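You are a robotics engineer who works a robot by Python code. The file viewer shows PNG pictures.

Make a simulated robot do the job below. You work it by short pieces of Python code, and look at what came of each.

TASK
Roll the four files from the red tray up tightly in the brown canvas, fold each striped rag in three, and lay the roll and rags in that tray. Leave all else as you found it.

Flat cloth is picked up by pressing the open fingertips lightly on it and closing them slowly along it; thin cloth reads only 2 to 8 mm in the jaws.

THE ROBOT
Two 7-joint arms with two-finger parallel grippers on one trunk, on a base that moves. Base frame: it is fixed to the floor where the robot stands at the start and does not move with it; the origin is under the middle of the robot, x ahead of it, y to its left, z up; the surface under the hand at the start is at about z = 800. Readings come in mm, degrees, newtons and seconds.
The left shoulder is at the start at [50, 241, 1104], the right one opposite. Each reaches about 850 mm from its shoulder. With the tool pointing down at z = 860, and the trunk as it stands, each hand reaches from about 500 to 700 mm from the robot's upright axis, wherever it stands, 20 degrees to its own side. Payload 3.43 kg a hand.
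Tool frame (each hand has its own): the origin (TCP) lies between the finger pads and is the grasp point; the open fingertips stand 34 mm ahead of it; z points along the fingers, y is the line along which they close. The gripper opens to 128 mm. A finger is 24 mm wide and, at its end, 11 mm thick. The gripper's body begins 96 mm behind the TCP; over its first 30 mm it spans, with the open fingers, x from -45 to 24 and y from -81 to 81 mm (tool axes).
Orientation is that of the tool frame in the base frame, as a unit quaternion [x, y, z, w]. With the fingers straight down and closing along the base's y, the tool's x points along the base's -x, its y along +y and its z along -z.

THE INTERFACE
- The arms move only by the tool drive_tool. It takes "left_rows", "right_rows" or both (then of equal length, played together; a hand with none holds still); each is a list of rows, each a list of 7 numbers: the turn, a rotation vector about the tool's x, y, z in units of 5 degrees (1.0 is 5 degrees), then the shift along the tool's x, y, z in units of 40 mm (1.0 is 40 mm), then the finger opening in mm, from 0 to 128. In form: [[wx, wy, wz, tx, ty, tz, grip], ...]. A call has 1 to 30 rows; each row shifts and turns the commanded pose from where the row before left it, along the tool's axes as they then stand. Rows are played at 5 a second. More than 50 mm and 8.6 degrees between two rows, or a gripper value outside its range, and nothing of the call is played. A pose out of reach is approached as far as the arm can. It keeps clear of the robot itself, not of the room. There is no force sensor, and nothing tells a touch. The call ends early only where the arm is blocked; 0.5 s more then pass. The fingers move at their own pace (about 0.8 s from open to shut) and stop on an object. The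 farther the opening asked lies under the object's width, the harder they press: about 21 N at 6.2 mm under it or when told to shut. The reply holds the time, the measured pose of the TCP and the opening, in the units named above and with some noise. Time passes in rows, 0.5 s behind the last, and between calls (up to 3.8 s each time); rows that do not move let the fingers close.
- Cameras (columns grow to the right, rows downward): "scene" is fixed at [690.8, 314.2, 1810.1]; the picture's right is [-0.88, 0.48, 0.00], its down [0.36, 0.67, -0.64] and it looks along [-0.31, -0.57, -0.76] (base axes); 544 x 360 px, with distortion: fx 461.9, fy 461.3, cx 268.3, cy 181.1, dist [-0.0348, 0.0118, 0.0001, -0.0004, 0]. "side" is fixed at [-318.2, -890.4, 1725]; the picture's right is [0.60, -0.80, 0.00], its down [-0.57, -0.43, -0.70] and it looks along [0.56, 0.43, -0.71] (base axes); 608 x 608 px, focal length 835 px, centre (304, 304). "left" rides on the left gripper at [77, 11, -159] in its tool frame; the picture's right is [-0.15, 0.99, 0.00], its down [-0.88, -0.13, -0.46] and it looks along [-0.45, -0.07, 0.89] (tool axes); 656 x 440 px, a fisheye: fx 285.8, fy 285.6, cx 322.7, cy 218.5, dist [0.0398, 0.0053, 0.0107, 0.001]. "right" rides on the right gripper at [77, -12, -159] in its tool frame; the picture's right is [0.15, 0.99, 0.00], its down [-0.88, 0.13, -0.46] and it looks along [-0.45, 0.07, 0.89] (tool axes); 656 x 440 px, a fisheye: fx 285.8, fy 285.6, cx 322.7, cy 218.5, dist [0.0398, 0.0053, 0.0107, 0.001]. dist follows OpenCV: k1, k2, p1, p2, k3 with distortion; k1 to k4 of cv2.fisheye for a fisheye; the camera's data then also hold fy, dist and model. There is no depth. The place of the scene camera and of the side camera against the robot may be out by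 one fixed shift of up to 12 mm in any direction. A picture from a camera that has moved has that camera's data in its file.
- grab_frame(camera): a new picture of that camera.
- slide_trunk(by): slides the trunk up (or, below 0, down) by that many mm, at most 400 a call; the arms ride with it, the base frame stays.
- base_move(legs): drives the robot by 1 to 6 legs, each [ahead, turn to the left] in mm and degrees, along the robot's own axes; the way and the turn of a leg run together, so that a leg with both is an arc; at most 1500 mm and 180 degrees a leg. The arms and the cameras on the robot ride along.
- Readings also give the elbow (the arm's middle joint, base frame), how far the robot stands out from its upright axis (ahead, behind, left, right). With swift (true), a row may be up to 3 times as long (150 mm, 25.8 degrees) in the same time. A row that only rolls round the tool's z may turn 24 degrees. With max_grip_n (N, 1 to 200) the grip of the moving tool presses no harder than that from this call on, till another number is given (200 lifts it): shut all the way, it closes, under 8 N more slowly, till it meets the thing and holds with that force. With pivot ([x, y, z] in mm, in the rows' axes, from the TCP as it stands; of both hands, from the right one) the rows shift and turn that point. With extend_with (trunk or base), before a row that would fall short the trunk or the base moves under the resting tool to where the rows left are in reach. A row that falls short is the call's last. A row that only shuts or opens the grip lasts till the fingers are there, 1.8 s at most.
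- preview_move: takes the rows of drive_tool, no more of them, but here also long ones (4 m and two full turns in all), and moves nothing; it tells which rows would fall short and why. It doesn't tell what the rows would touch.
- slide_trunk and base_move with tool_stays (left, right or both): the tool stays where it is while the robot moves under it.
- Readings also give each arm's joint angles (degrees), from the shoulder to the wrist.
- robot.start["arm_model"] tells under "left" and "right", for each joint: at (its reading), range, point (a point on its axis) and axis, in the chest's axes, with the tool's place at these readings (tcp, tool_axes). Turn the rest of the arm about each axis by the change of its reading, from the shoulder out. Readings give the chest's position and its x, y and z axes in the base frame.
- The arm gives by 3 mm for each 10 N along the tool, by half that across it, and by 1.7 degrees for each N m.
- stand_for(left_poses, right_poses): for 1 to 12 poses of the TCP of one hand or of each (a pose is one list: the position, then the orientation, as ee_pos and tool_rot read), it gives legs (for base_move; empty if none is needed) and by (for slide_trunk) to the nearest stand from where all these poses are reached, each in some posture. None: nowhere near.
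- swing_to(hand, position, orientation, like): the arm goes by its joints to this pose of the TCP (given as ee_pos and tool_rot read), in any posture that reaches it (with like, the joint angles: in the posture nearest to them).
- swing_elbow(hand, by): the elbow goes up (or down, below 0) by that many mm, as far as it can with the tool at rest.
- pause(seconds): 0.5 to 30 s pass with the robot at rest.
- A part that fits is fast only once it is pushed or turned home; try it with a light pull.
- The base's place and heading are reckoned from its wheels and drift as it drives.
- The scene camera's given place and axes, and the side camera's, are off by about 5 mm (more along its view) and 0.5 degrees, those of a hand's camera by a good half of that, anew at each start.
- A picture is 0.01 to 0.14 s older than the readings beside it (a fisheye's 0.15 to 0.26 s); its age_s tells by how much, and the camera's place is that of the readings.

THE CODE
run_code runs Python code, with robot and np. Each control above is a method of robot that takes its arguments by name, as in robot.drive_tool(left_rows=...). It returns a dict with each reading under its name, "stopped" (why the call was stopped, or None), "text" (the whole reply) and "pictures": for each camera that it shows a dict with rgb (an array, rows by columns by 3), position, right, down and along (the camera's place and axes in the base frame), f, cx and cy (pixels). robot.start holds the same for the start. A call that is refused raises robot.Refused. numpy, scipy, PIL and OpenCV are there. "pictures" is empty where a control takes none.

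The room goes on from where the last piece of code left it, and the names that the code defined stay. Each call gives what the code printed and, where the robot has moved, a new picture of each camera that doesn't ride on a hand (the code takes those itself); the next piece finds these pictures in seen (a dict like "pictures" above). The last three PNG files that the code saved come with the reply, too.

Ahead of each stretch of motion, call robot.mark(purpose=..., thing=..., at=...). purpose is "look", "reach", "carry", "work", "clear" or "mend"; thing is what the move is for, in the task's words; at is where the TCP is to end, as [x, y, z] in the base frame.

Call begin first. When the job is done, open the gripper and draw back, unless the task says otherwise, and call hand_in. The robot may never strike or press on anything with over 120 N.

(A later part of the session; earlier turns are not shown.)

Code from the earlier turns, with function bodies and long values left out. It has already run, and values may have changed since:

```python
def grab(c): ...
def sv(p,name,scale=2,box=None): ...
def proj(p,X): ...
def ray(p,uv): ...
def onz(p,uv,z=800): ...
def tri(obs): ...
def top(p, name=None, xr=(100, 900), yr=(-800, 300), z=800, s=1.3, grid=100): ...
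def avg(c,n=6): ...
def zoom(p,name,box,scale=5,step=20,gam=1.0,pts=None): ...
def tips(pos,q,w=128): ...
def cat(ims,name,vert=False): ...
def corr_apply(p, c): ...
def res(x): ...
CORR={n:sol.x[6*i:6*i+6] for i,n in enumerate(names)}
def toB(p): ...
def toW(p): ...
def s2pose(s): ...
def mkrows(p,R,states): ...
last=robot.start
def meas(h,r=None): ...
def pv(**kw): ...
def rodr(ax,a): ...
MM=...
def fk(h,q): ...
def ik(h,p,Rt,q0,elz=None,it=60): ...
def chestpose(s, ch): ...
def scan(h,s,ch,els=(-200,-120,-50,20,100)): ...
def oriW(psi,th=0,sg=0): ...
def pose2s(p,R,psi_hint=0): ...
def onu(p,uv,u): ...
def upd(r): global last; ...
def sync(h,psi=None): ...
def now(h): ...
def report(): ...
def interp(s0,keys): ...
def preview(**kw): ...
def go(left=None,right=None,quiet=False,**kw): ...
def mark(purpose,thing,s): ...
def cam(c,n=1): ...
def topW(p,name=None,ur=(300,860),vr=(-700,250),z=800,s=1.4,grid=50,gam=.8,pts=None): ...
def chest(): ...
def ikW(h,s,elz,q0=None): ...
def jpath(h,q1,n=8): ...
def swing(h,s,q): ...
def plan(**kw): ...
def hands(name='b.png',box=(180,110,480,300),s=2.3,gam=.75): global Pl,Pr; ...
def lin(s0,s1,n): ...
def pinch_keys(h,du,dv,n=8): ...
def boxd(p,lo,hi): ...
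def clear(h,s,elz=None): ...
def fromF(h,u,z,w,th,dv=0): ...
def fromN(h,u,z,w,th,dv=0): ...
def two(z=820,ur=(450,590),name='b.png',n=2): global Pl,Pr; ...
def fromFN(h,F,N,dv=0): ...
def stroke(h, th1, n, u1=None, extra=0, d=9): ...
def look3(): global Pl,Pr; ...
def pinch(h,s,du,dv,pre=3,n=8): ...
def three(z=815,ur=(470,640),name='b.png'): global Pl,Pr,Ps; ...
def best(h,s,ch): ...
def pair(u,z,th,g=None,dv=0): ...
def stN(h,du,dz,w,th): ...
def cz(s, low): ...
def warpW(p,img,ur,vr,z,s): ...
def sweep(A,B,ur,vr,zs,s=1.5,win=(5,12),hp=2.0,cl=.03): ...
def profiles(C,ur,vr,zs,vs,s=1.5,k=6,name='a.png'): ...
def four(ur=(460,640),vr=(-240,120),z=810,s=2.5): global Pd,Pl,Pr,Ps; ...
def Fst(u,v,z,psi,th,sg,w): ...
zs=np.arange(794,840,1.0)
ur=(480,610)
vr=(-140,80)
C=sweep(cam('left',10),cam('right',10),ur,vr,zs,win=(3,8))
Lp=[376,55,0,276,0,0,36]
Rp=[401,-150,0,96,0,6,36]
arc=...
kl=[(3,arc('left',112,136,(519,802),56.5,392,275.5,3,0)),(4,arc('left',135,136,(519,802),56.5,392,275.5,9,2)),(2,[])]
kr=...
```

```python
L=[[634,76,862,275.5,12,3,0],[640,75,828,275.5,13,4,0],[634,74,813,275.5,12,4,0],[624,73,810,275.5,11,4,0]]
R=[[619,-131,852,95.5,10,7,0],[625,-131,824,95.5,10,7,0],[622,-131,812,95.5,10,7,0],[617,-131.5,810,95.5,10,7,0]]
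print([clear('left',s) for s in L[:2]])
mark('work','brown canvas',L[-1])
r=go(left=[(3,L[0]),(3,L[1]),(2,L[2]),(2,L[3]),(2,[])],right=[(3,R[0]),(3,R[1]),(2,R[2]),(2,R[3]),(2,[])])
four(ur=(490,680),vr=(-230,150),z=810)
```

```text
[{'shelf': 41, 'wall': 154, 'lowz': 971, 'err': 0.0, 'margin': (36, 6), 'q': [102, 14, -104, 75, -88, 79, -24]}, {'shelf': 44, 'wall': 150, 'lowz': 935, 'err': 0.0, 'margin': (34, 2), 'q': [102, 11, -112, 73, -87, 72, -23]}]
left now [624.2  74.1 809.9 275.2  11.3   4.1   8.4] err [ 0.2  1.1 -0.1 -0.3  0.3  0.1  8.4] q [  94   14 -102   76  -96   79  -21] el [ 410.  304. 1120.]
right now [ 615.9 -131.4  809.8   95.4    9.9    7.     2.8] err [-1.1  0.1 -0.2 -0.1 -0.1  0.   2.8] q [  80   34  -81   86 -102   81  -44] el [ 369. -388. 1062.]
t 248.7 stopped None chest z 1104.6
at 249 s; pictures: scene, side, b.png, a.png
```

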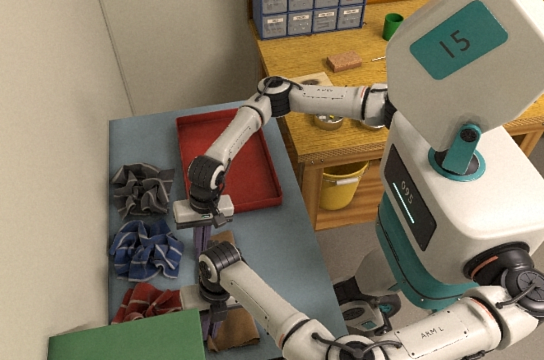

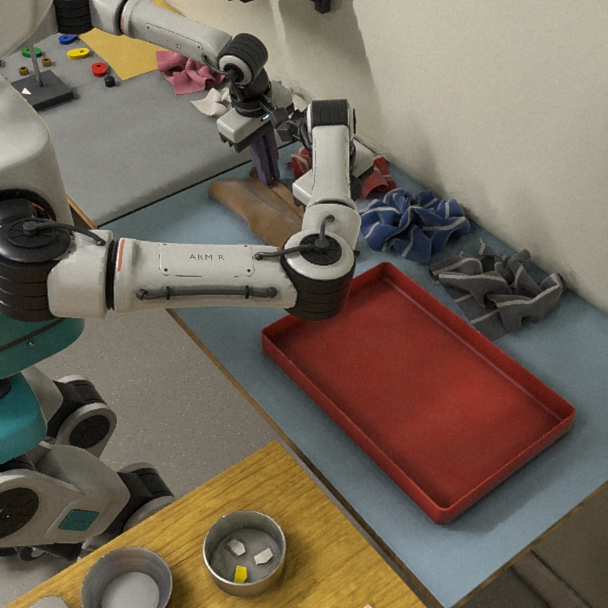

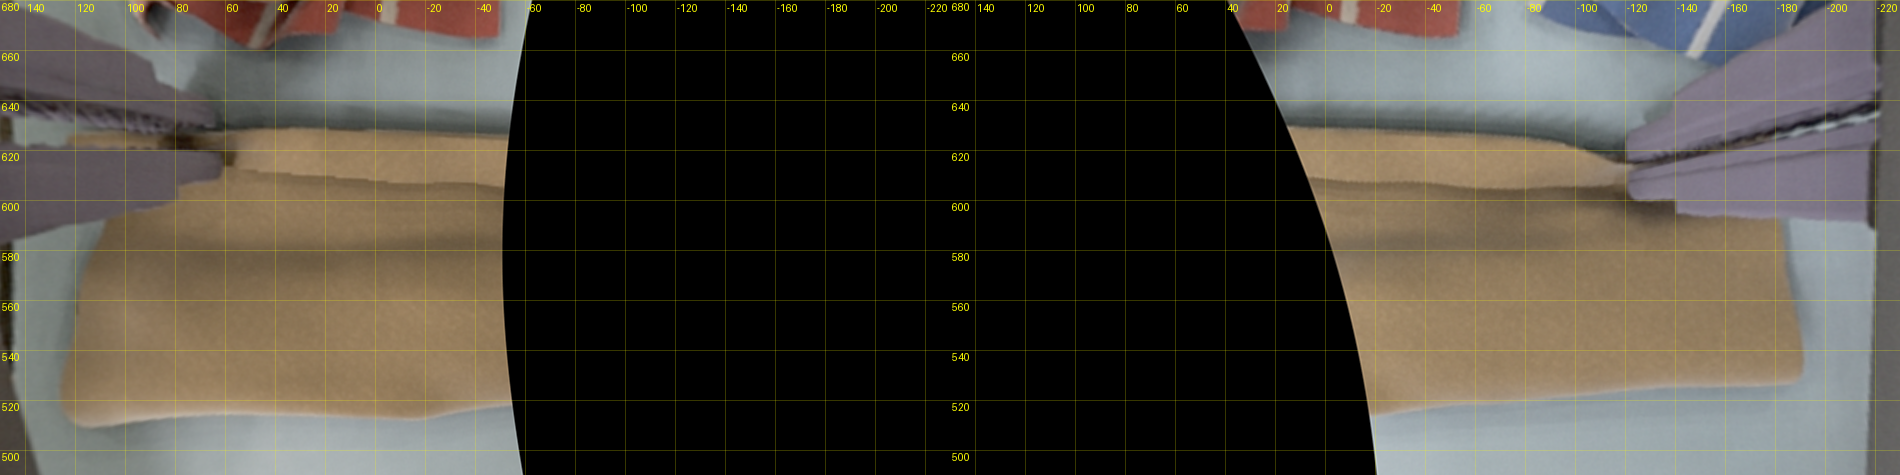

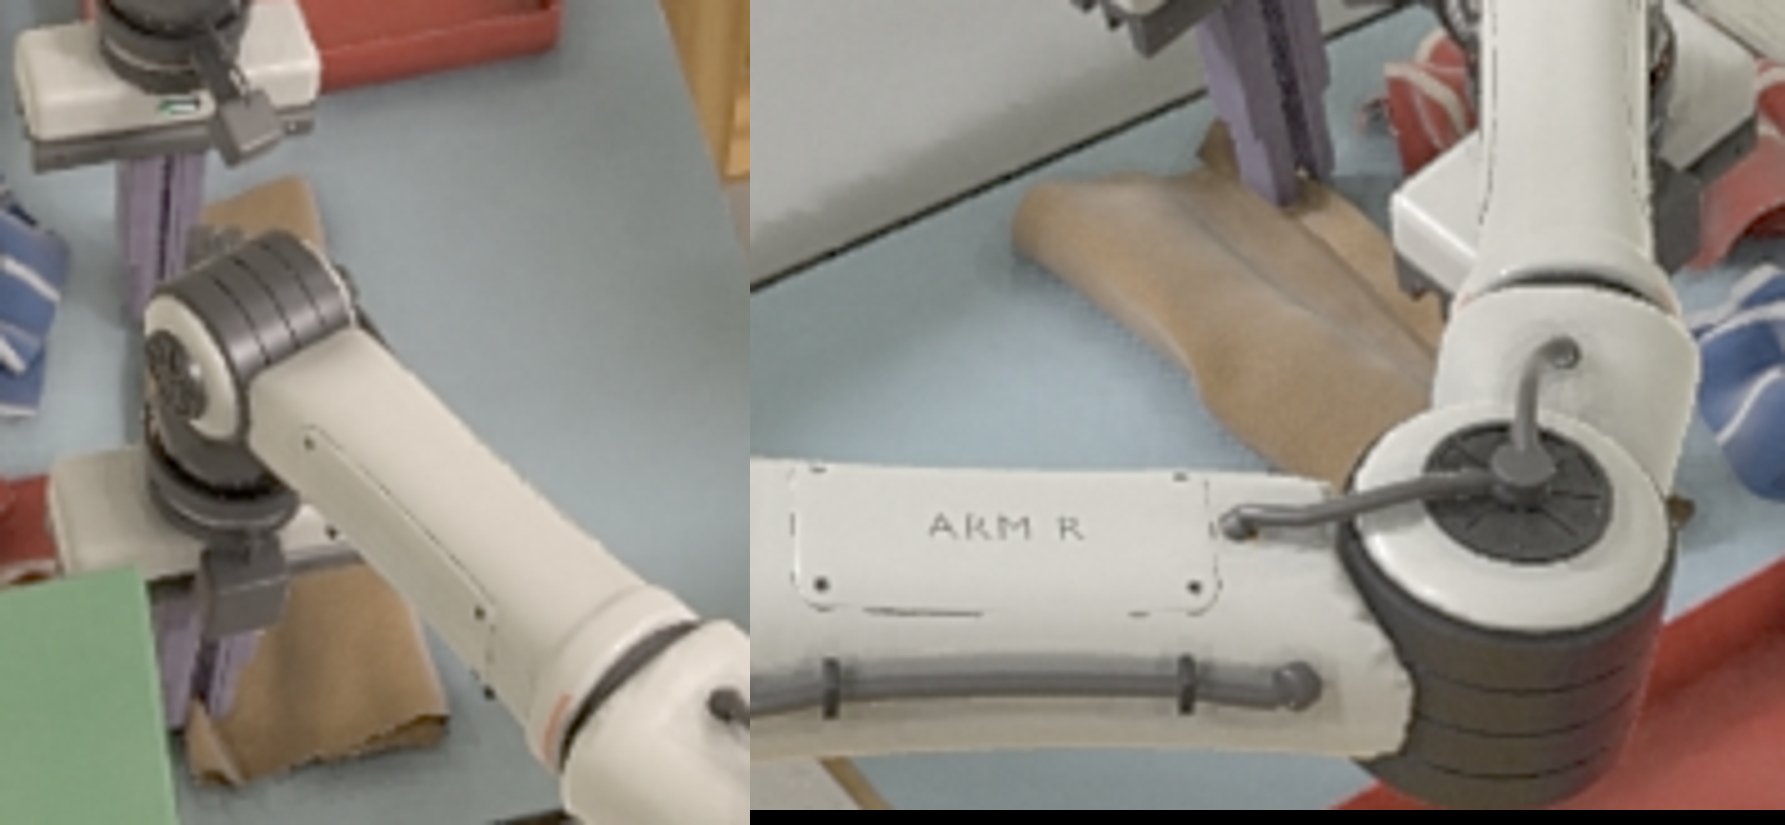

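```python
print(last['text'])
c,Rc=chest(); print(toW(c),Rc.round(3))
print(MM['left']['rng'],MM['right']['rng'])
Pd=cam('side',8);Ps=cam('scene',8)
cat([zoom(Ps,None,(300,130,544,360),3.6,0,.6),zoom(Pd,None,(0,200,330,608),2.4,0,.6)],'a.png')
```

```text
t: 248.7
left_ee_pos: [613.4, -101.3, 843.2]
left_tool_rot: [-0.637, 0.764, -0.061, 0.085]
left_gripper_width: 8.4
left_joint angles: [93.7, 13.9, -101.5, 75.7, -96.0, 79.0, -21.1]
left_elbow: [478.0, 179.0, 1120.0]
right_ee_pos: [549.1, -298.5, 843.0]
right_tool_rot: [0.762, 0.639, 0.099, 0.037]
right_gripper_width: 2.8
right_joint angles: [80.2, 33.5, -81.1, 86.5, -102.0, 81.3, -43.7]
right_elbow: [248.0, -475.0, 1062.0]
left joints allow a turn about the tool's z of: [150.0, -190.0]
right joints allow a turn about the tool's z of: [220.0, -130.0]
trunk travel left (down, up): [-275.0, 126.0]
robot x, y, heading: [55.0, -6.7, -16.0]
stands out: [610.0, 280.0, 360.0, 460.0]
chest position: [54.5, -7.1, 1104.6]
chest axes: [[0.9609, -0.2771, 0.0], [0.2771, 0.9609, 0.0], [0.0, 0.0, 1.0]]
[  54.346    8.197 1104.6  ] [[ 0.961  0.277  0.   ]
 [-0.277  0.961  0.   ]
 [ 0.     0.     1.   ]]
[[ -66.  170.]
 [ -23.  147.]
 [-147.  147.]
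 [   2.  144.]
 [-164.  164.]
 [-115.  115.]
 [-172.  172.]] [[ -66.  170.]
 [ -23.  147.]
 [-147.  147.]
 [   2.  144.]
 [-164.  164.]
 [-115.  115.]
 [-172.  172.]]
at 249 s; pictures: a.png
```

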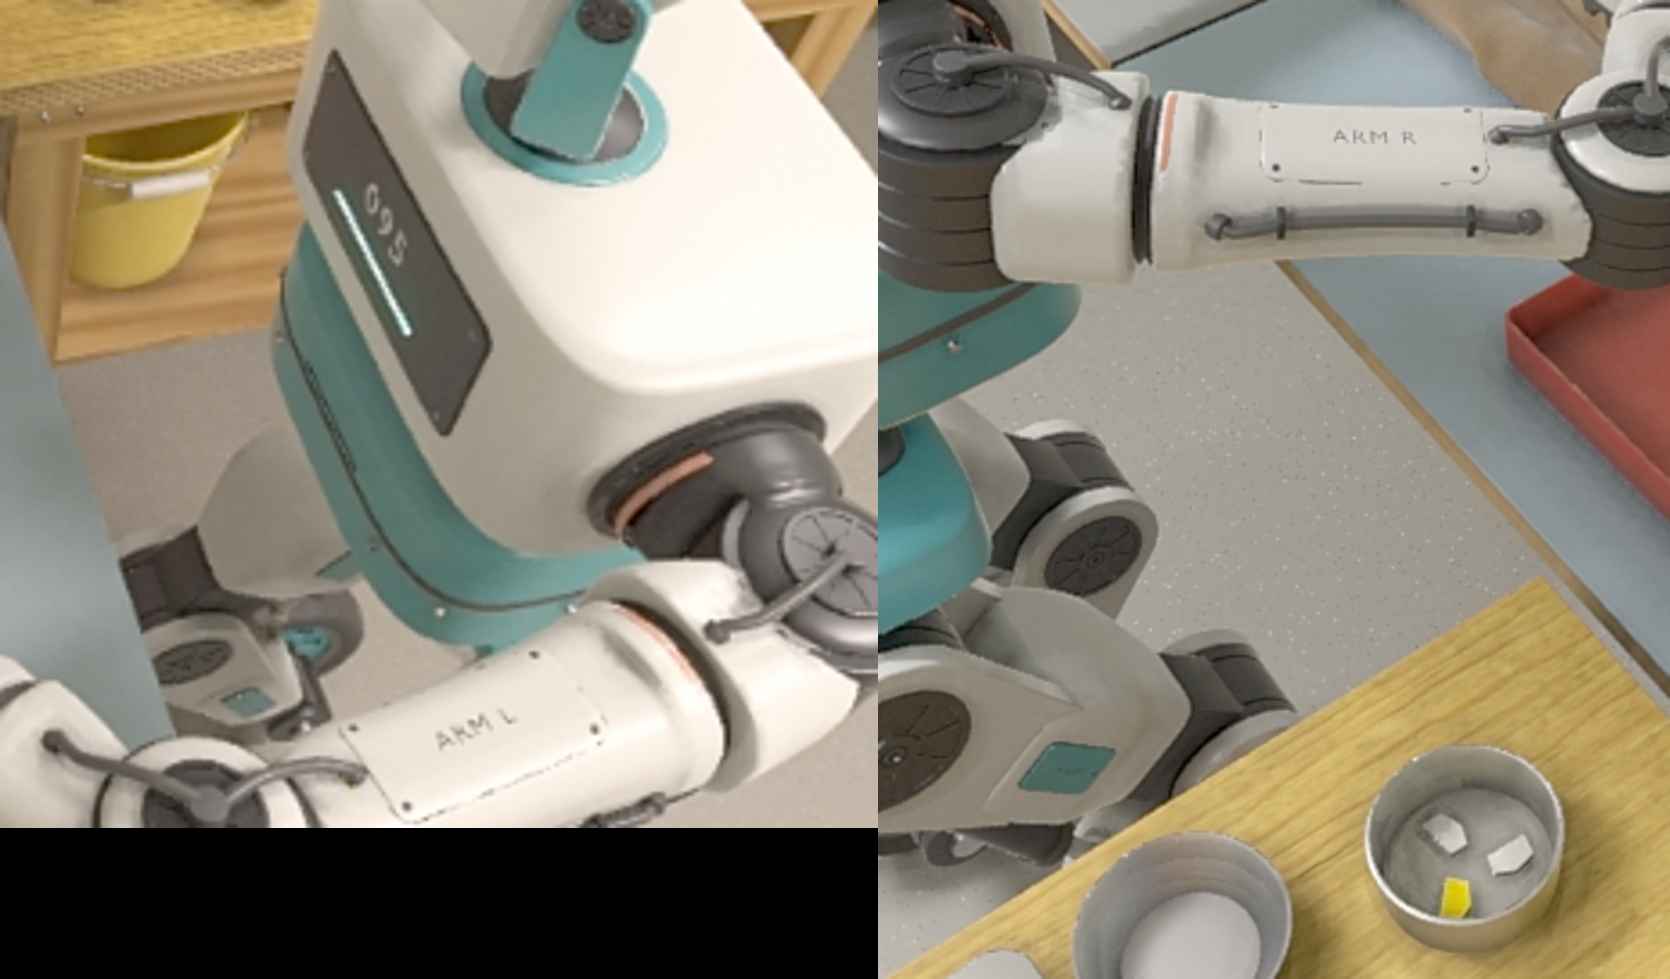

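```python
S0p=corr_apply(robot.start['pictures']['side'],CORR['side'])
pts=[toB(np.array([u,v,z],float)) for u,v in((340,130),(340,180)) for z in(750,600,450,300,0)]
a=zoom(S0p,None,(0,150,260,480),3.2,0,.5,pts)
b=zoom(Pd,None,(0,150,260,480),3.2,0,.5,pts)
cat([a,b],'a.png')
Pl=cam('left',6);Pr=cam('right',6)
cat([zoom(Pl,None,(480,0,656,440),2.5,20,.5),zoom(Pr,None,(0,0,176,440),2.5,20,.5)],'b.png')
```

```text
at 249 s; pictures: a.png, b.png
```

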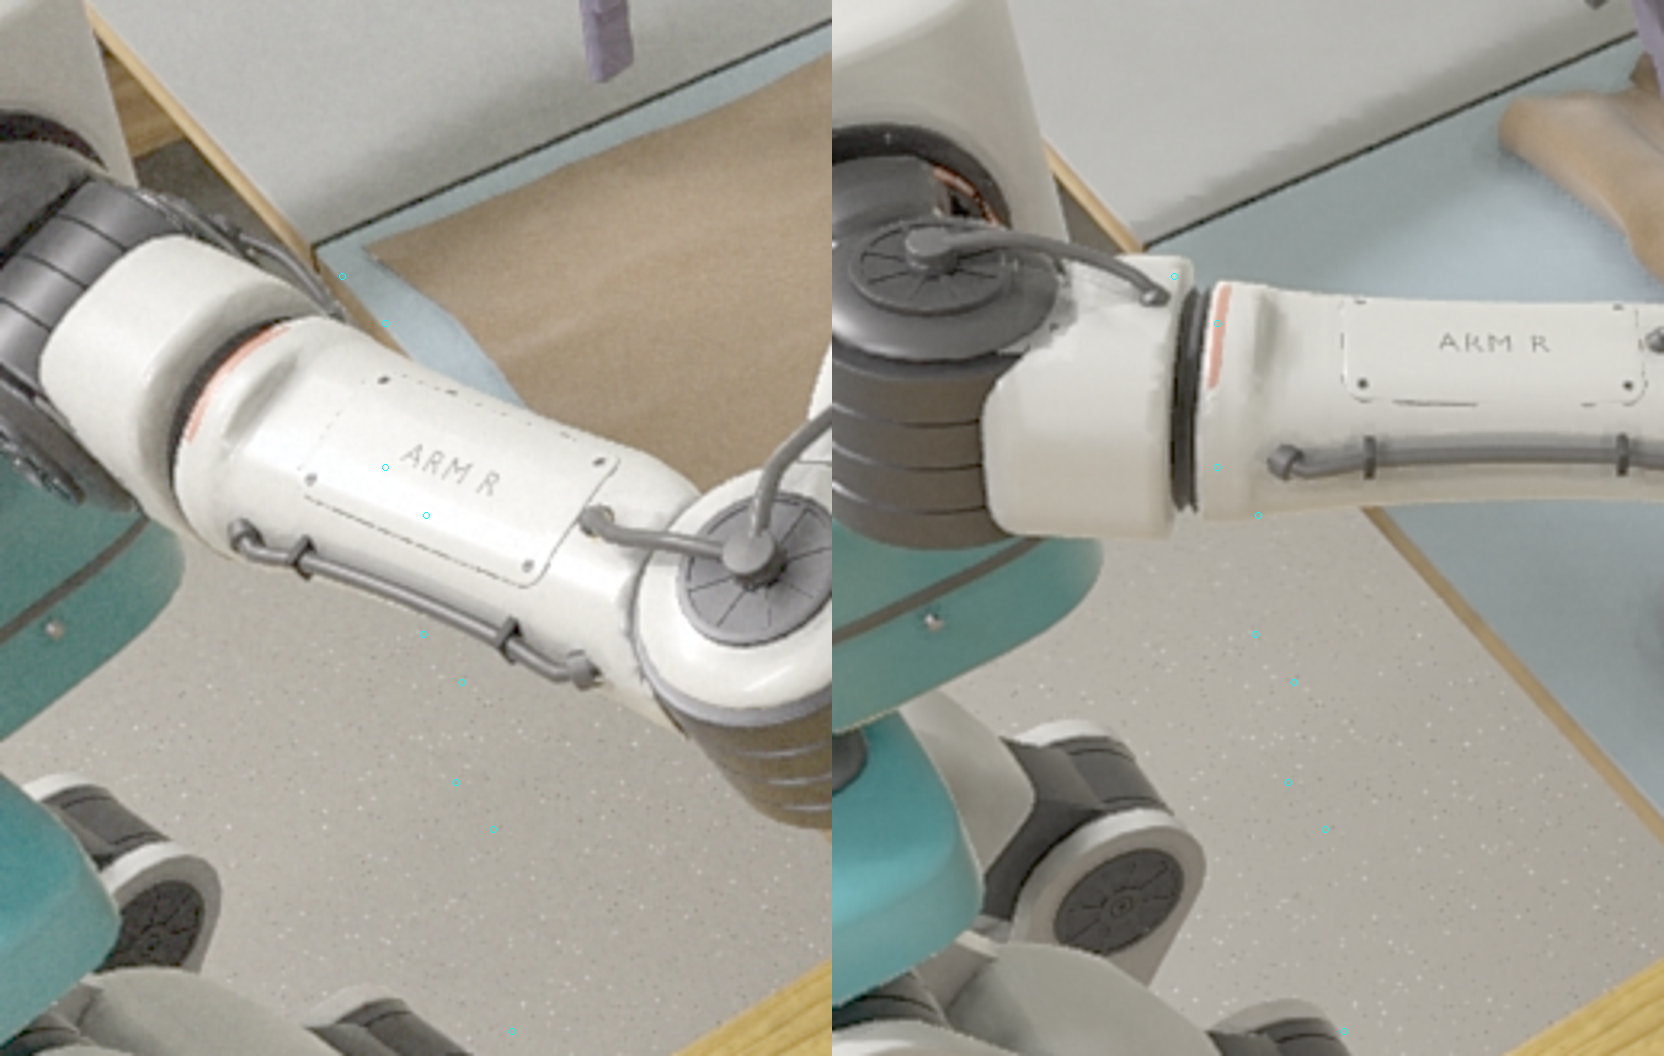

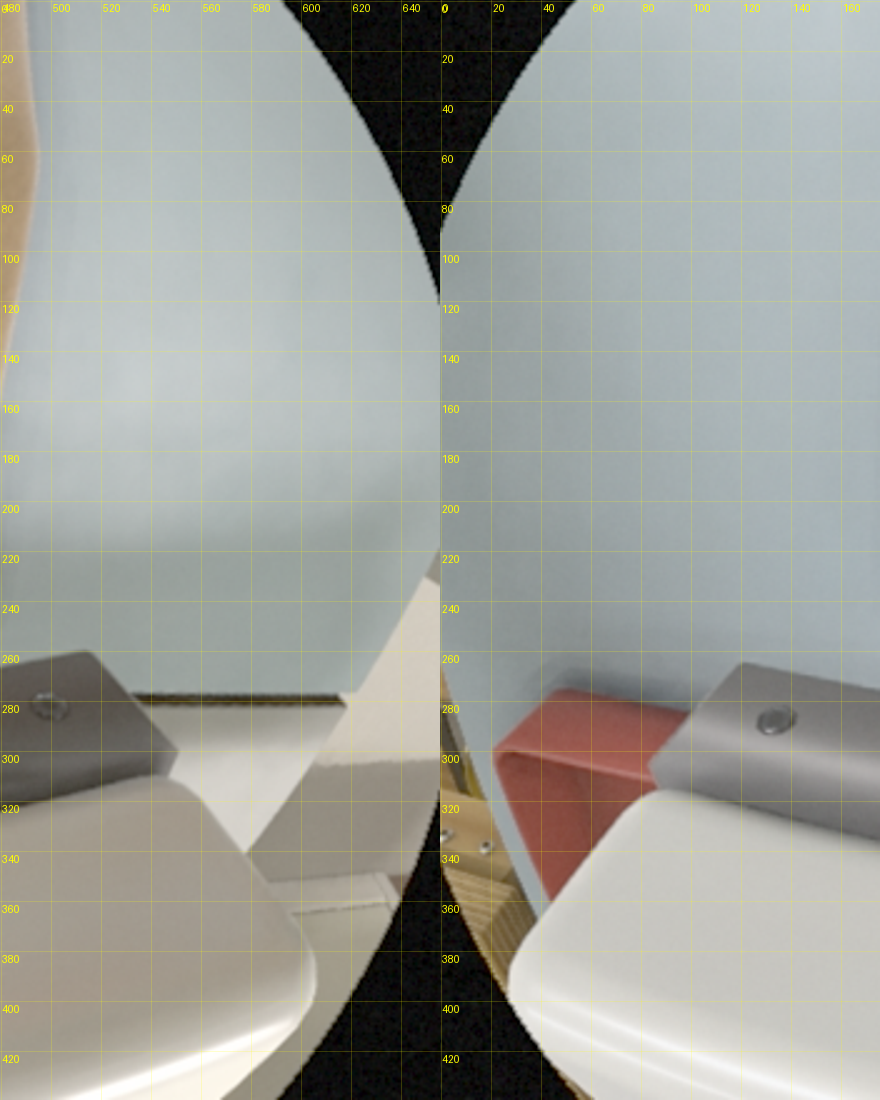

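```python
def scan(h,pts,ch,ths=(0,15,30),sgs=(-30,-20,-10,0,10),psi=None):
    out=[]
    for p in pts:
        b=None
        for th in ths:
            for sg in sgs:
                s=[*p,(270 if h=='left' else 90) if psi is None else psi,th,sg]
                x=best(h,s,ch); sc=min(x[0],20)-.25*np.hypot(th,sg)
                if b is None or sc>b[0]: b=(sc,th,sg,x)
        out.append((p,b[1],b[2],b[3][:3]))
    return out
import time;t0=time.time()
for hd in(-20,-35):
    ch=(54,8.5,1104,hd); print('heading',hd)
    for o in scan('left',[(425,-302,815),(590,-302,815),(600,-315,900),(520,-315,1100)],ch,ths=(0,20),sgs=(-25,-10,0)): print(' L',o)
    for o in scan('right',[(425,-564,815),(590,-564,815),(600,-550,900),(520,-550,1100)],ch,ths=(0,20,35),sgs=(-25,-10,0)): print(' R',o)
print(time.time()-t0)
```

```text
heading -20
 L ((425, -302, 815), 0, -25, (26, np.float64(0.0), 2))
 L ((590, -302, 815), 0, -25, (21, np.float64(0.0), 2))
 L ((600, -315, 900), 20, -25, (23, np.float64(0.0), 2))
 L ((520, -315, 1100), 20, -25, (13, np.float64(0.0), 2))
 R ((425, -564, 815), 0, 0, (33, np.float64(0.0), 6))
 R ((590, -564, 815), 20, 0, (41, np.float64(0.0), 4))
 R ((600, -550, 900), 20, 0, (39, np.float64(0.0), 6))
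 R ((520, -550, 1100), 35, 0, (28, np.float64(0.0), 6))
heading -35
 L ((425, -302, 815), 0, 0, (25, np.float64(0.0), 6))
 L ((590, -302, 815), 0, 0, (20, np.float64(0.0), 2))
 L ((600, -315, 900), 0, -10, (28, np.float64(0.0), 2))
 L ((520, -315, 1100), 0, -25, (12, np.float64(0.0), 6))
 R ((425, -564, 815), 0, 0, (34, np.float64(0.0), 6))
 R ((590, -564, 815), 20, -25, (25, np.float64(0.0), 2))
 R ((600, -550, 900), 20, -25, (23, np.float64(0.0), 2))
 R ((520, -550, 1100), 35, 0, (27, np.float64(0.0), 6))
5.037060737609863
at 249 s; pictures: none, as the robot has not moved
```

```python
L1=[638,74.5,818,275.5,12,4,0]; R1=[625,-131,817,95.5,10,7,0]
L2=[646,75,821,275.5,12,4,28]; R2=[636,-131,820,95.5,10,7,26]
L3=[650,75,832,275.5,13,4,34]; R3=[644,-131,832,95.5,10,7,32]
L4=[625,80,872,275.5,11,3,50]; R4=[620,-142,872,95.5,7,5,50]
L5=[545,97,850,275,0,0,78]; R5=[562,-165,850,95,0,0,84]
print([clear('left',s) for s in (L3,L4,L5)])
mark('work','brown canvas',L1)
r=go(left=[(3,L1),(3,L2),(2,L3)],right=[(3,R1),(3,R2),(2,R3)],quiet=True)
mark('reach','the roll',[545,97,806,275,0,0])
r=go(left=[(3,L4),(5,L5),(2,[])],right=[(3,R4),(5,R5),(2,[])])
four(ur=(490,690),vr=(-230,150),z=810)
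```

```text
[{'shelf': 37, 'wall': 140, 'lowz': 939, 'err': 0.0, 'margin': (33, 6), 'q': [93, 13, -97, 70, -98, 81, -25]}, {'shelf': 41, 'wall': 160, 'lowz': 983, 'err': 0.0, 'margin': (24, 6), 'q': [93, 16, -88, 76, -99, 90, -24]}, {'shelf': 32, 'wall': 214, 'lowz': 980, 'err': 0.0, 'margin': (25, 6), 'q': [93, 24, -92, 88, -87, 90, -21]}]
left now [545.6  98.1 849.3 275.1   0.2   0.1  77.6] err [ 0.6  1.1 -0.7  0.1  0.2  0.1 -0.4] q [ 97  24 -97  88 -84  86 -21] el [ 394.  357. 1138.]
right now [ 560.7 -164.5  850.3   95.     0.    -0.2   83.6] err [-1.3  0.5  0.3 -0.   0.  -0.2 -0.4] q [ 86  35 -81  89 -94  97 -41] el [ 370. -393. 1087.]
t 253.1 stopped None chest z 1104.7
at 253 s; pictures: scene, side, b.png, a.png
```

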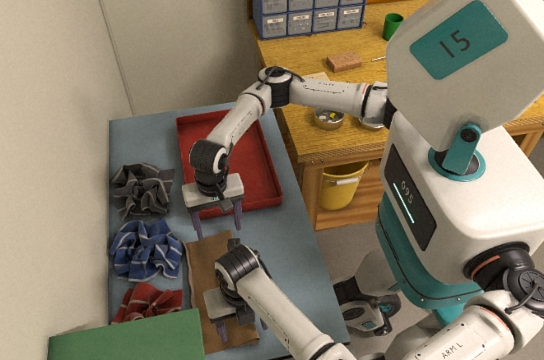

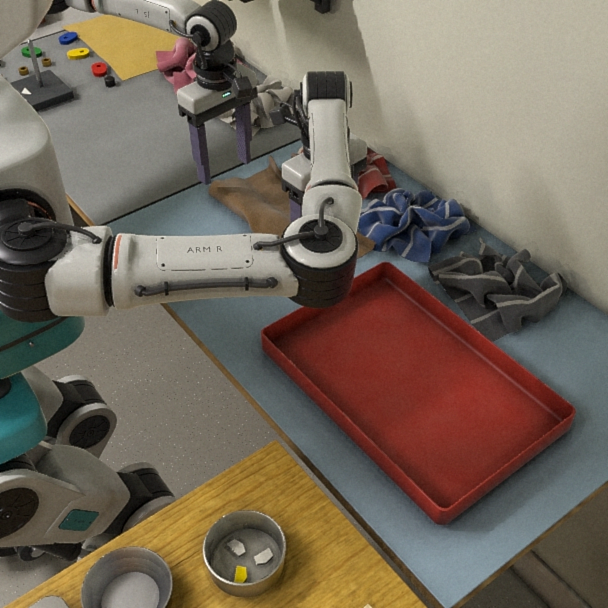

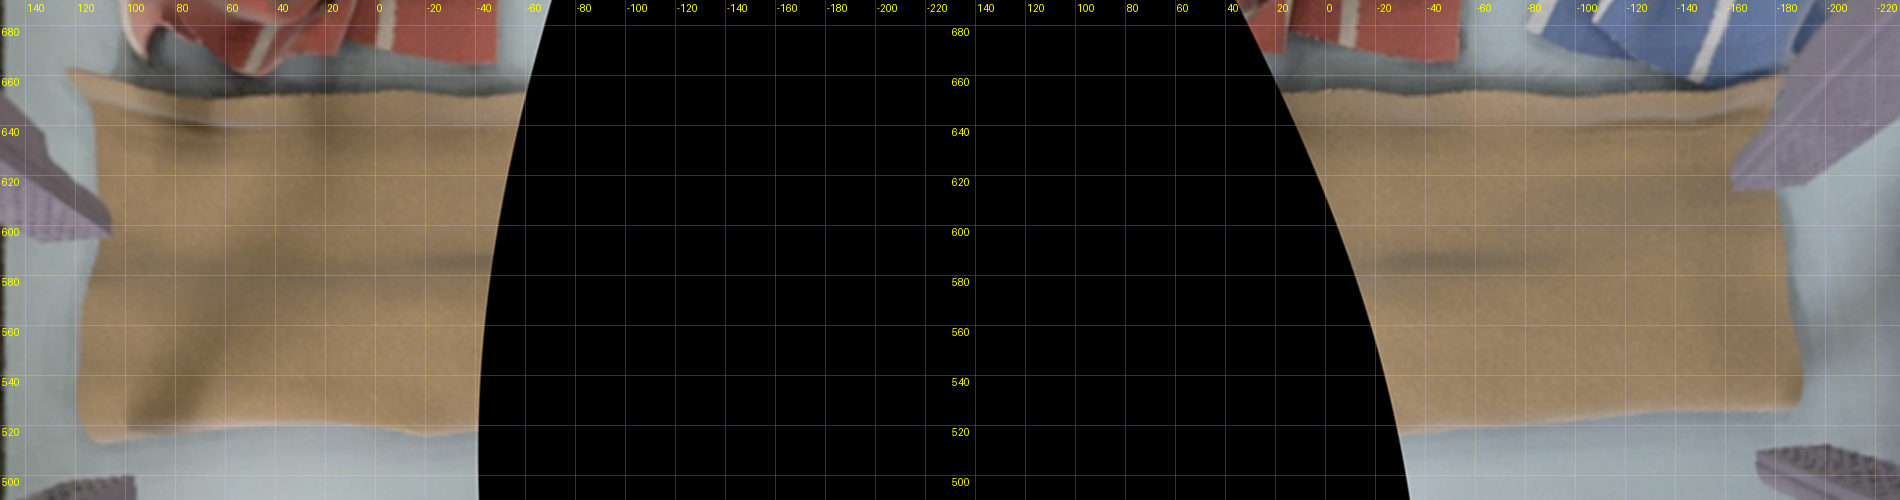

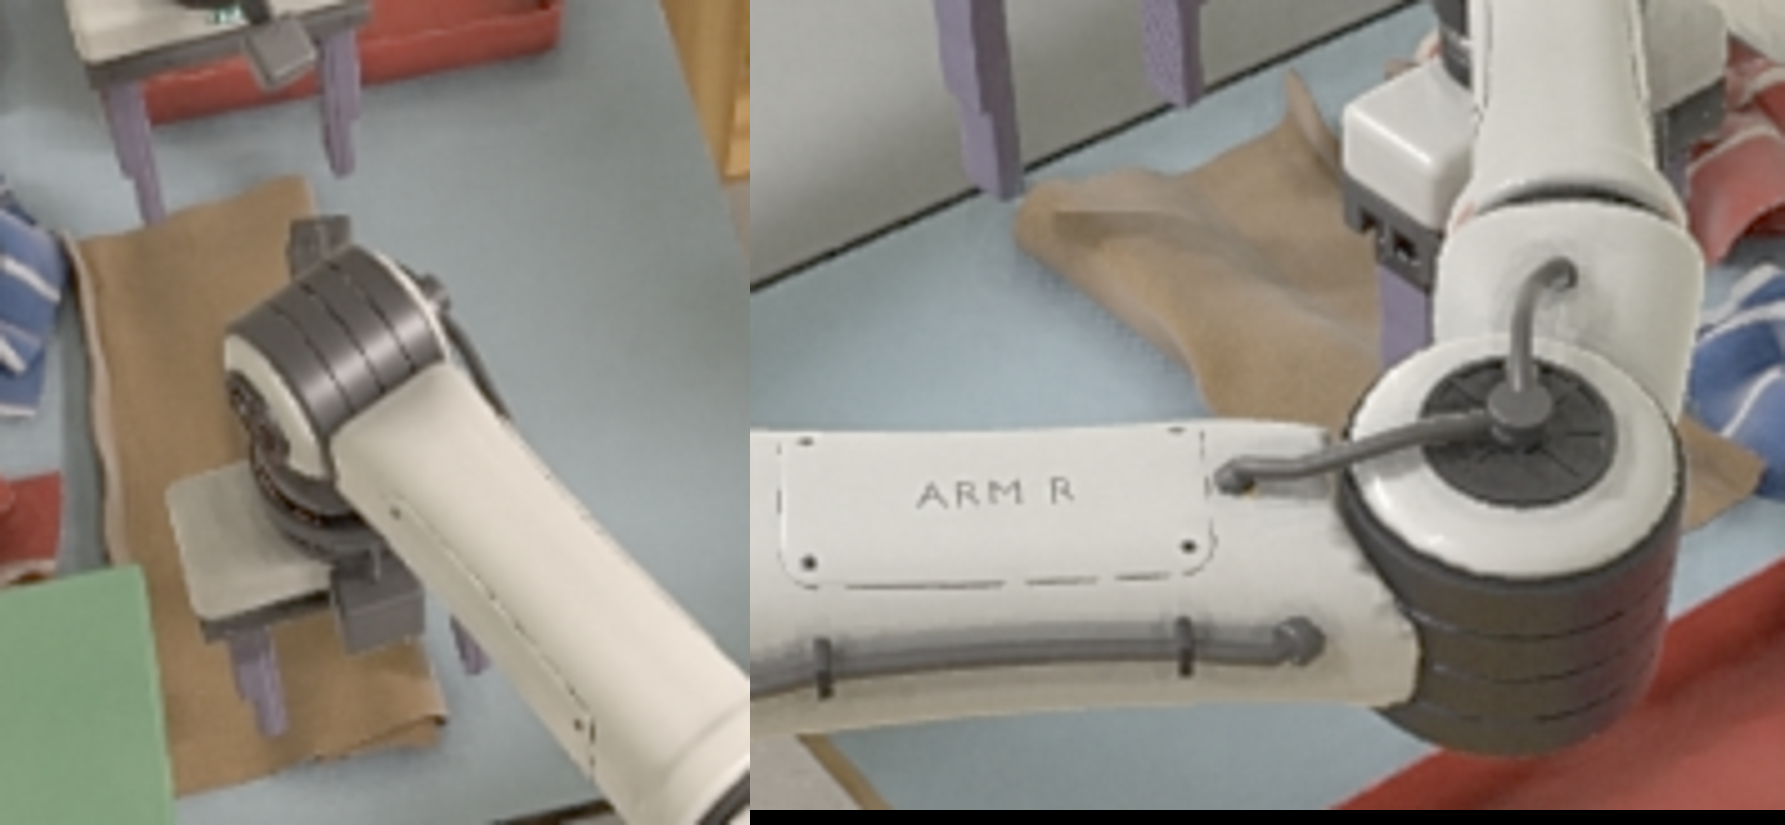

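```python
La=[545,98,806,275,0,0,78]; Lb=[542,98,807,275,0,0,0]
Ra=[566,-165,806.5,95,0,0,88]; Rb=[557,-165,807.5,95,0,0,0]
mark('reach','the roll',La)
r=go(left=[(3,[545,98,818,275,0,0,78]),(2,La)]+lin(La,Lb,9)+[(2,[])],right=[(3,[566,-165,818,95,0,0,88]),(2,Ra)]+lin(Ra,Rb,9)+[(2,[])],max_grip_n=200)
four(ur=(490,690),vr=(-230,150),z=812)
```

```text
left now [542.5  98.3 808.  274.8  -0.2  -0.1   7.4] err [ 0.5  0.3  1.  -0.2 -0.2 -0.1  7.4] q [ 93  24 -99  88 -87  82 -21] el [ 396.  358. 1117.]
right now [ 555.8 -164.4  808.1   95.     0.2    0.1    7.2] err [-1.2  0.6  0.6 -0.   0.2  0.1  7.2] q [ 82  36 -84  91 -96  92 -40] el [ 365. -398. 1071.]
t 256.4 stopped None chest z 1104.7
at 258 s; pictures: scene, side, b.png, a.png
```

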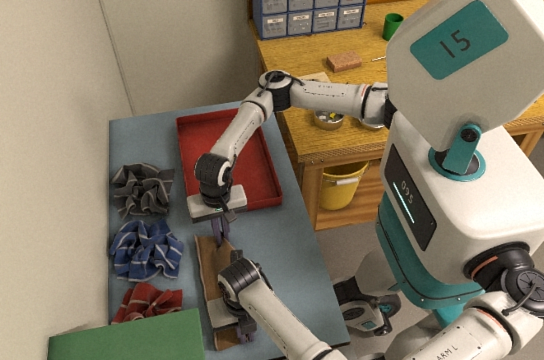

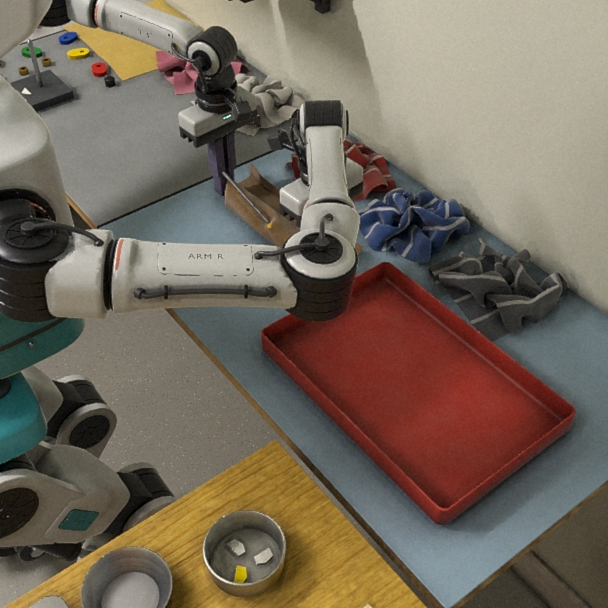

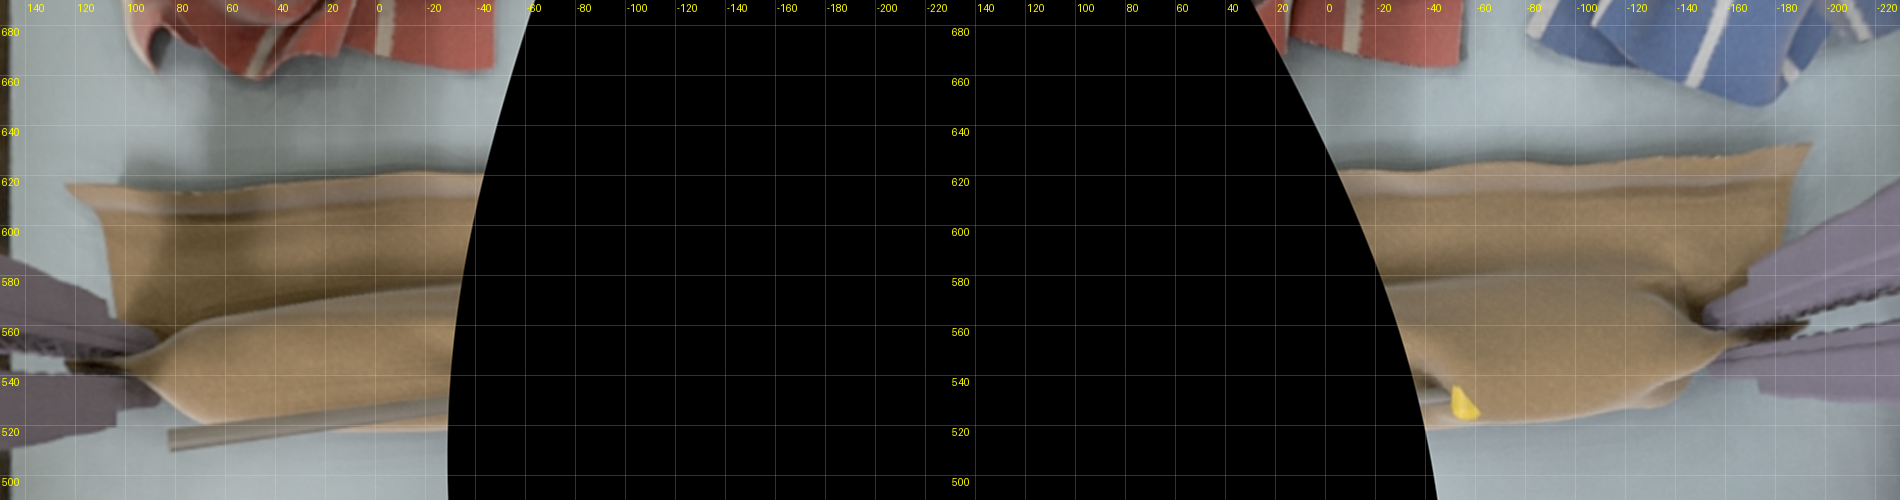

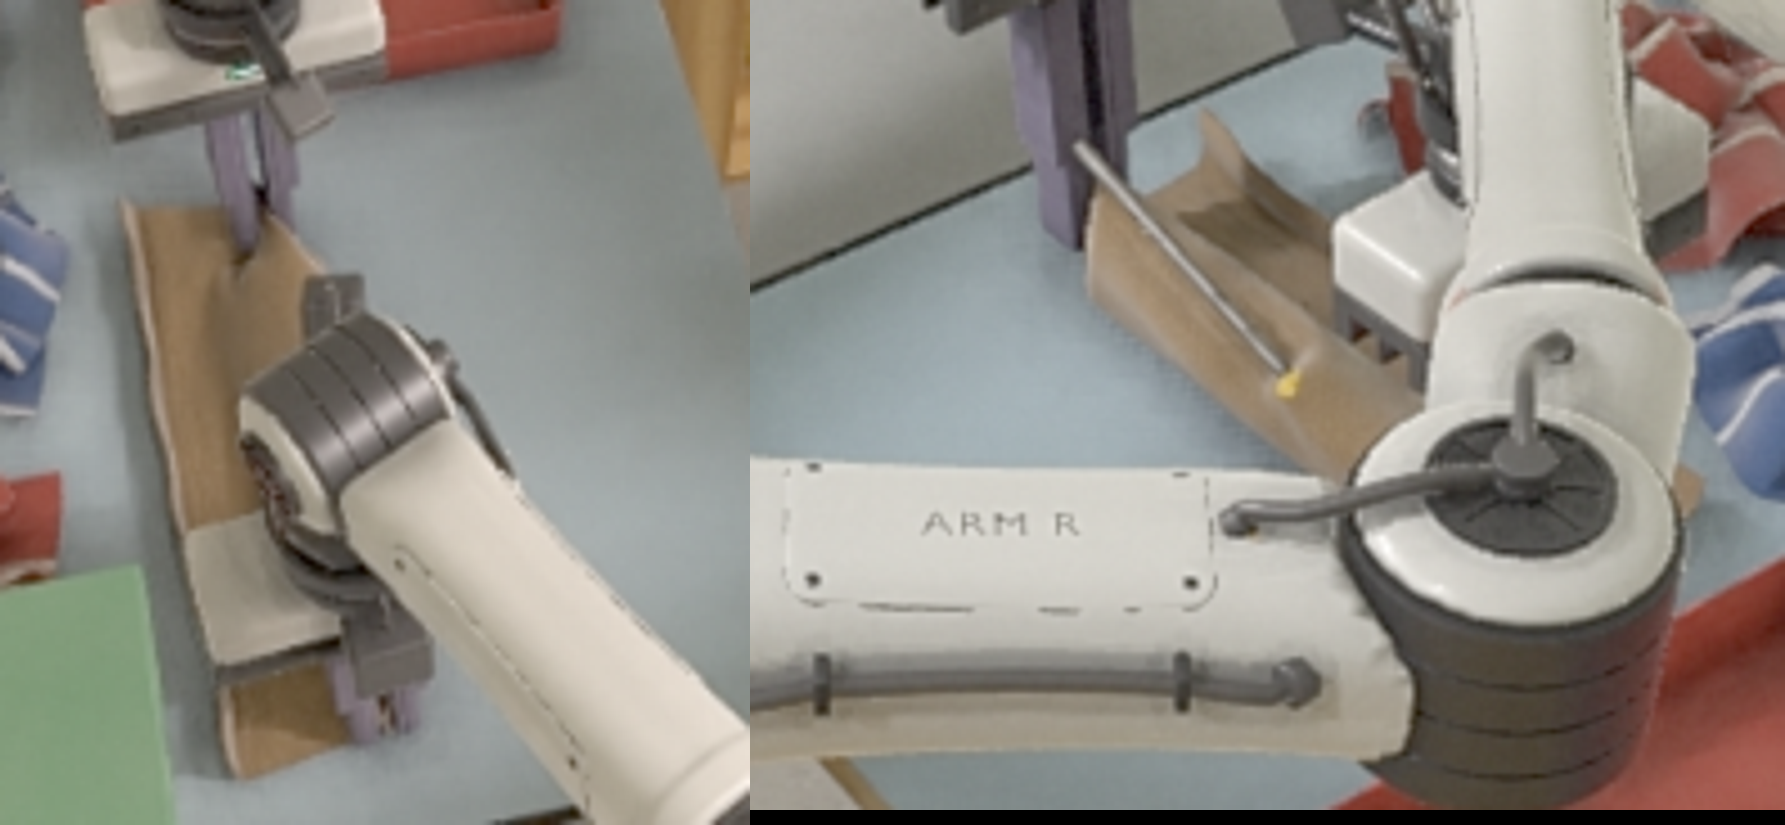

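```python
mark('mend','the roll',[612,55,845,273,8,2])
r=go(left=[(3,[544,99,808,275,0,0,34]),(4,[548,102,858,275,0,0,34]),(5,[610,58,858,273,8,2,34]),(2,[])],
     right=[(3,[559,-166,808,95,0,0,40]),(4,[562,-167,858,95,0,0,40]),(5,[622,-130,858,93,0,10,34]),(2,[])],max_grip_n=200)
four(ur=(490,690),vr=(-230,150),z=812)
```

```text
left now [610.6  59.  857.7 273.    7.8   2.2  33.8] err [ 0.6  1.  -0.3 -0.  -0.2  0.2 -0.2] q [ 97  13 -97  74 -90  84 -26] el [ 409.  300. 1141.]
right now [ 620.4 -129.5  858.4   92.8    0.     9.9   34.4] err [-1.6  0.5  0.4 -0.2  0.  -0.1  0.4] q [ 85  28 -78  71 -90  91 -50] el [ 386. -360. 1085.]
t 261.4 stopped None chest z 1104.7
at 261 s; pictures: scene, side, b.png, a.png
```

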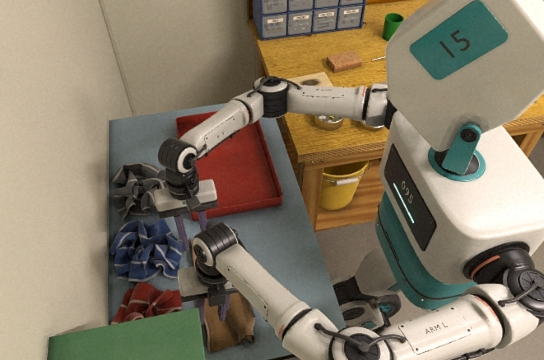

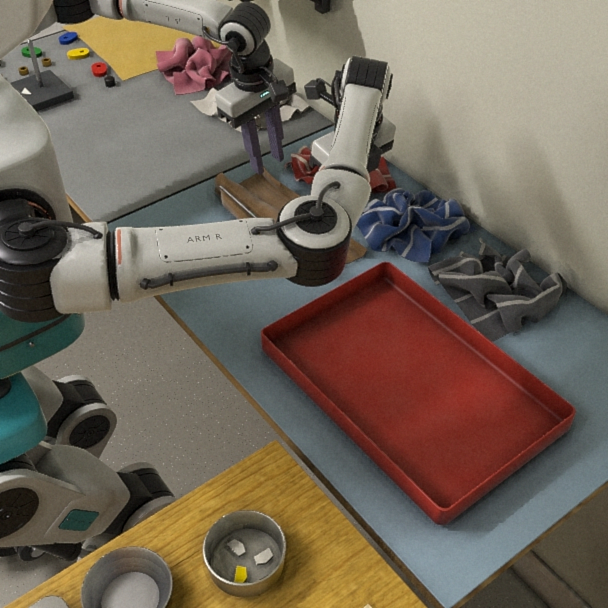

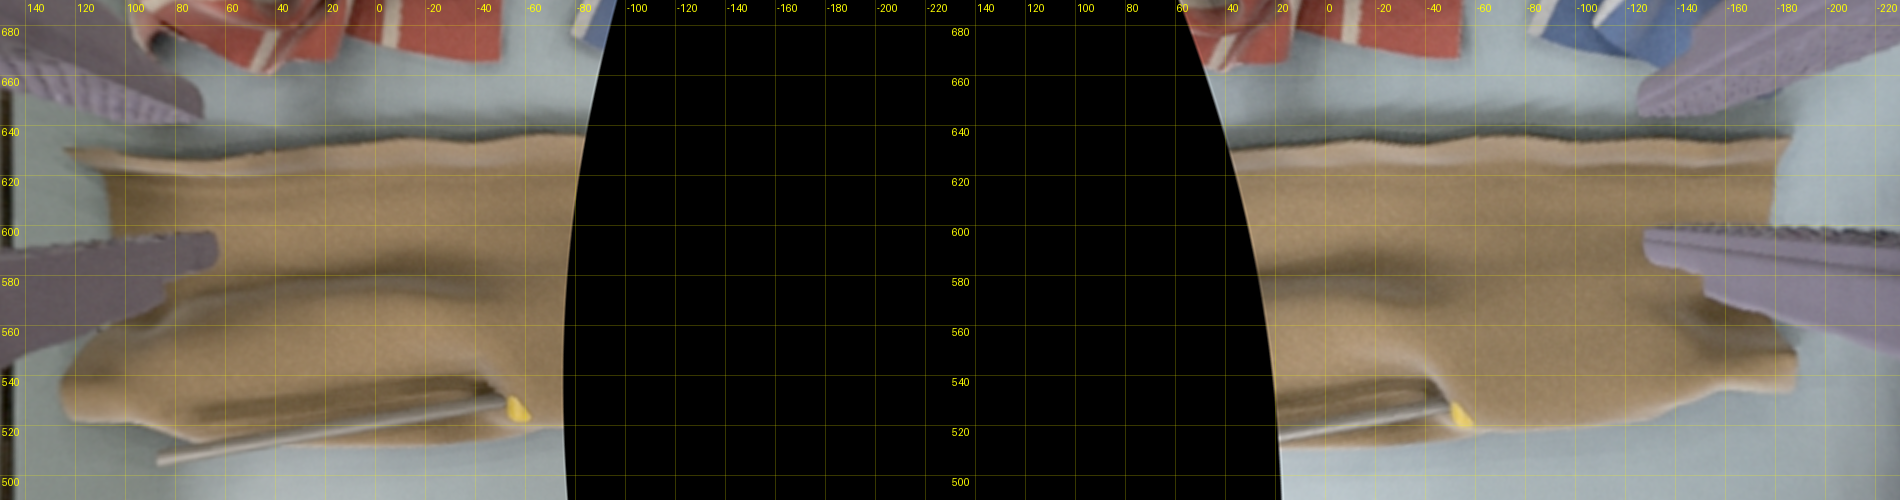

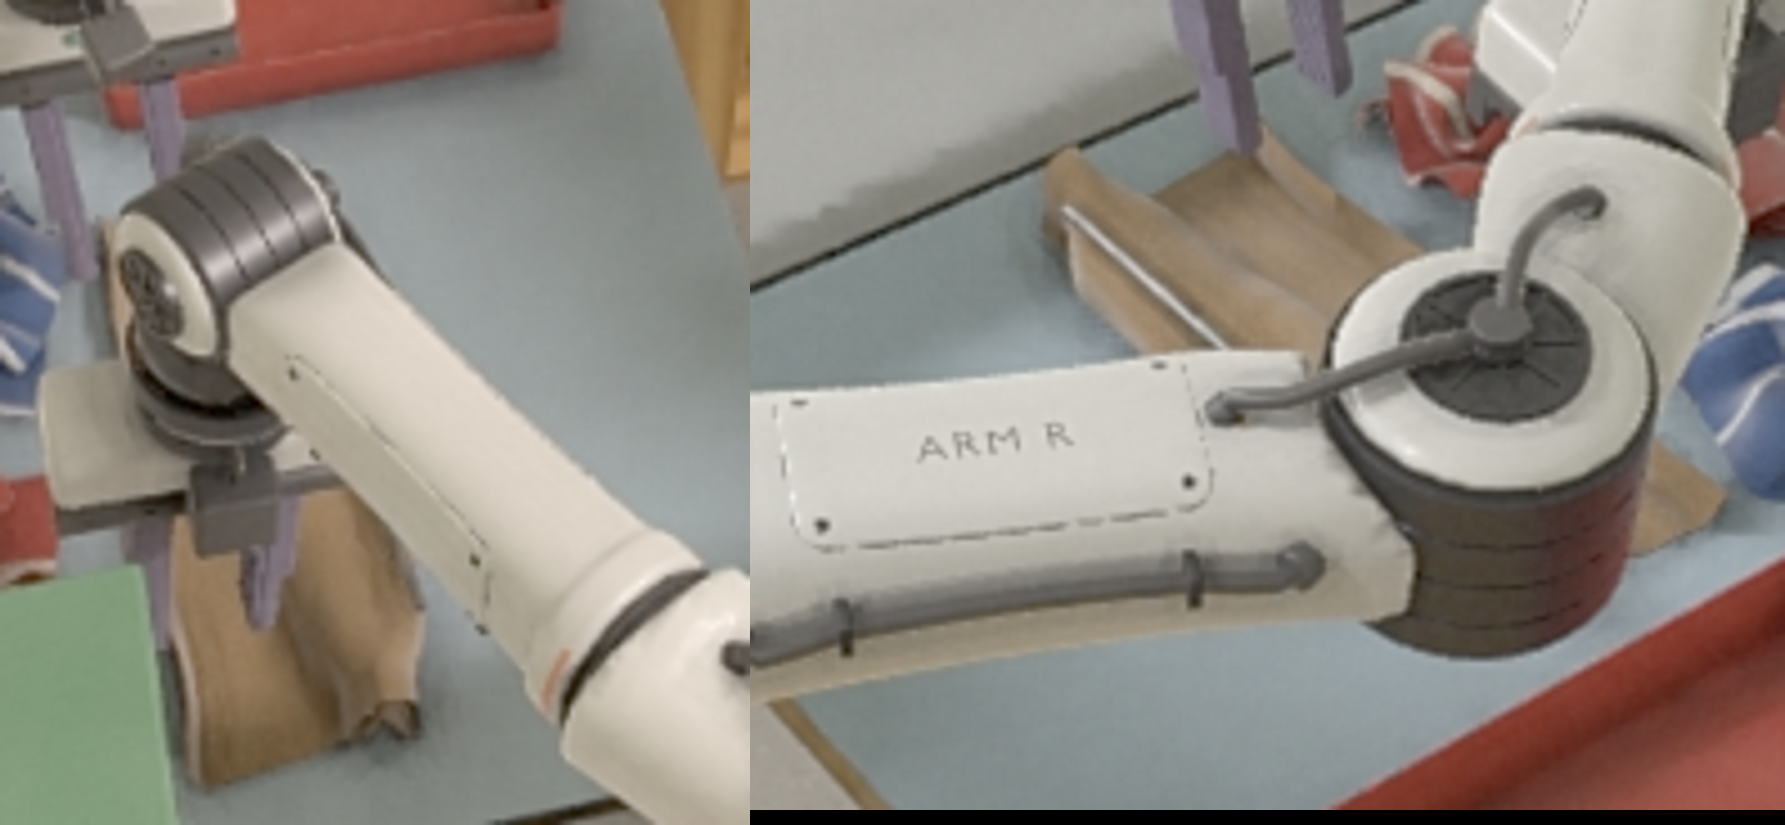

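```python
Lp=[622,58,808,273,8,2,28]; Rp=[630,-130,808.5,92,0,10,28]
r=go(left=[(3,[620,58,835,273,8,2,28]),(3,Lp),(4,Lp[:6]+[0]),(2,[])],right=[(3,[630,-130,835,92,0,10,28]),(3,Rp),(4,Rp[:6]+[0]),(2,[])],max_grip_n=200)
if min(now('left')[6],now('right')[6])>.8:
    mark('mend','brown canvas',[392,42,822,275,0,0])
    kl=[(3,[612,57,862,273,7,2,0]),(3,[572,54,910,274,4,1,0]),(3,[515,50,928,274,2,0,0]),(3,[458,46,912,275,0,0,0]),(3,[412,43,868,275,0,0,0]),(3,[388,41,826,275,0,0,0]),(2,[])]
    kr=[(3,[616,-131,856,93,0,10,0]),(3,[576,-134,898,93,0,9,0]),(3,[524,-138,914,94,0,8,0]),(3,[472,-142,900,95,0,8,0]),(3,[430,-145,862,95,0,8,0]),(3,[410,-147,826,95,0,8,0]),(2,[])]
    r=go(left=kl,right=kr)
four(ur=(380,640),vr=(-230,150),z=808)
```

```text
left now [622.4  59.  807.3 273.1   8.2   2.2   1.8] err [ 0.4  1.  -0.7  0.1  0.2  0.2  1.8] q [  92   12 -100   71  -93   80  -27] el [ 412.  292. 1114.]
right now [ 628.9 -129.7  808.6   91.8    0.     9.8    1.8] err [-1.1  0.3  0.1 -0.2  0.  -0.2  1.8] q [ 81  27 -80  68 -92  86 -52] el [ 387. -354. 1063.]
t 264.8 stopped None chest z 1104.7
left now [388.   41.9 825.  274.8  -0.1  -0.1   1.8] err [ 0.   0.9 -1.  -0.2 -0.1 -0.1  1.8] q [ 97  21 -99 117 -87  82  11] el [ 400.  339. 1138.]
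right now [ 408.1 -146.4  825.6   94.8    0.2    8.2    1.8] err [-1.9  0.6 -0.4 -0.2  0.2  0.2  1.8] q [ 79  52 -79 127 -92  88 -21] el [ 306. -467. 1066.]
t 269.0 stopped None chest z 1102.9
at 270 s; pictures: scene, side, b.png, a.png
```

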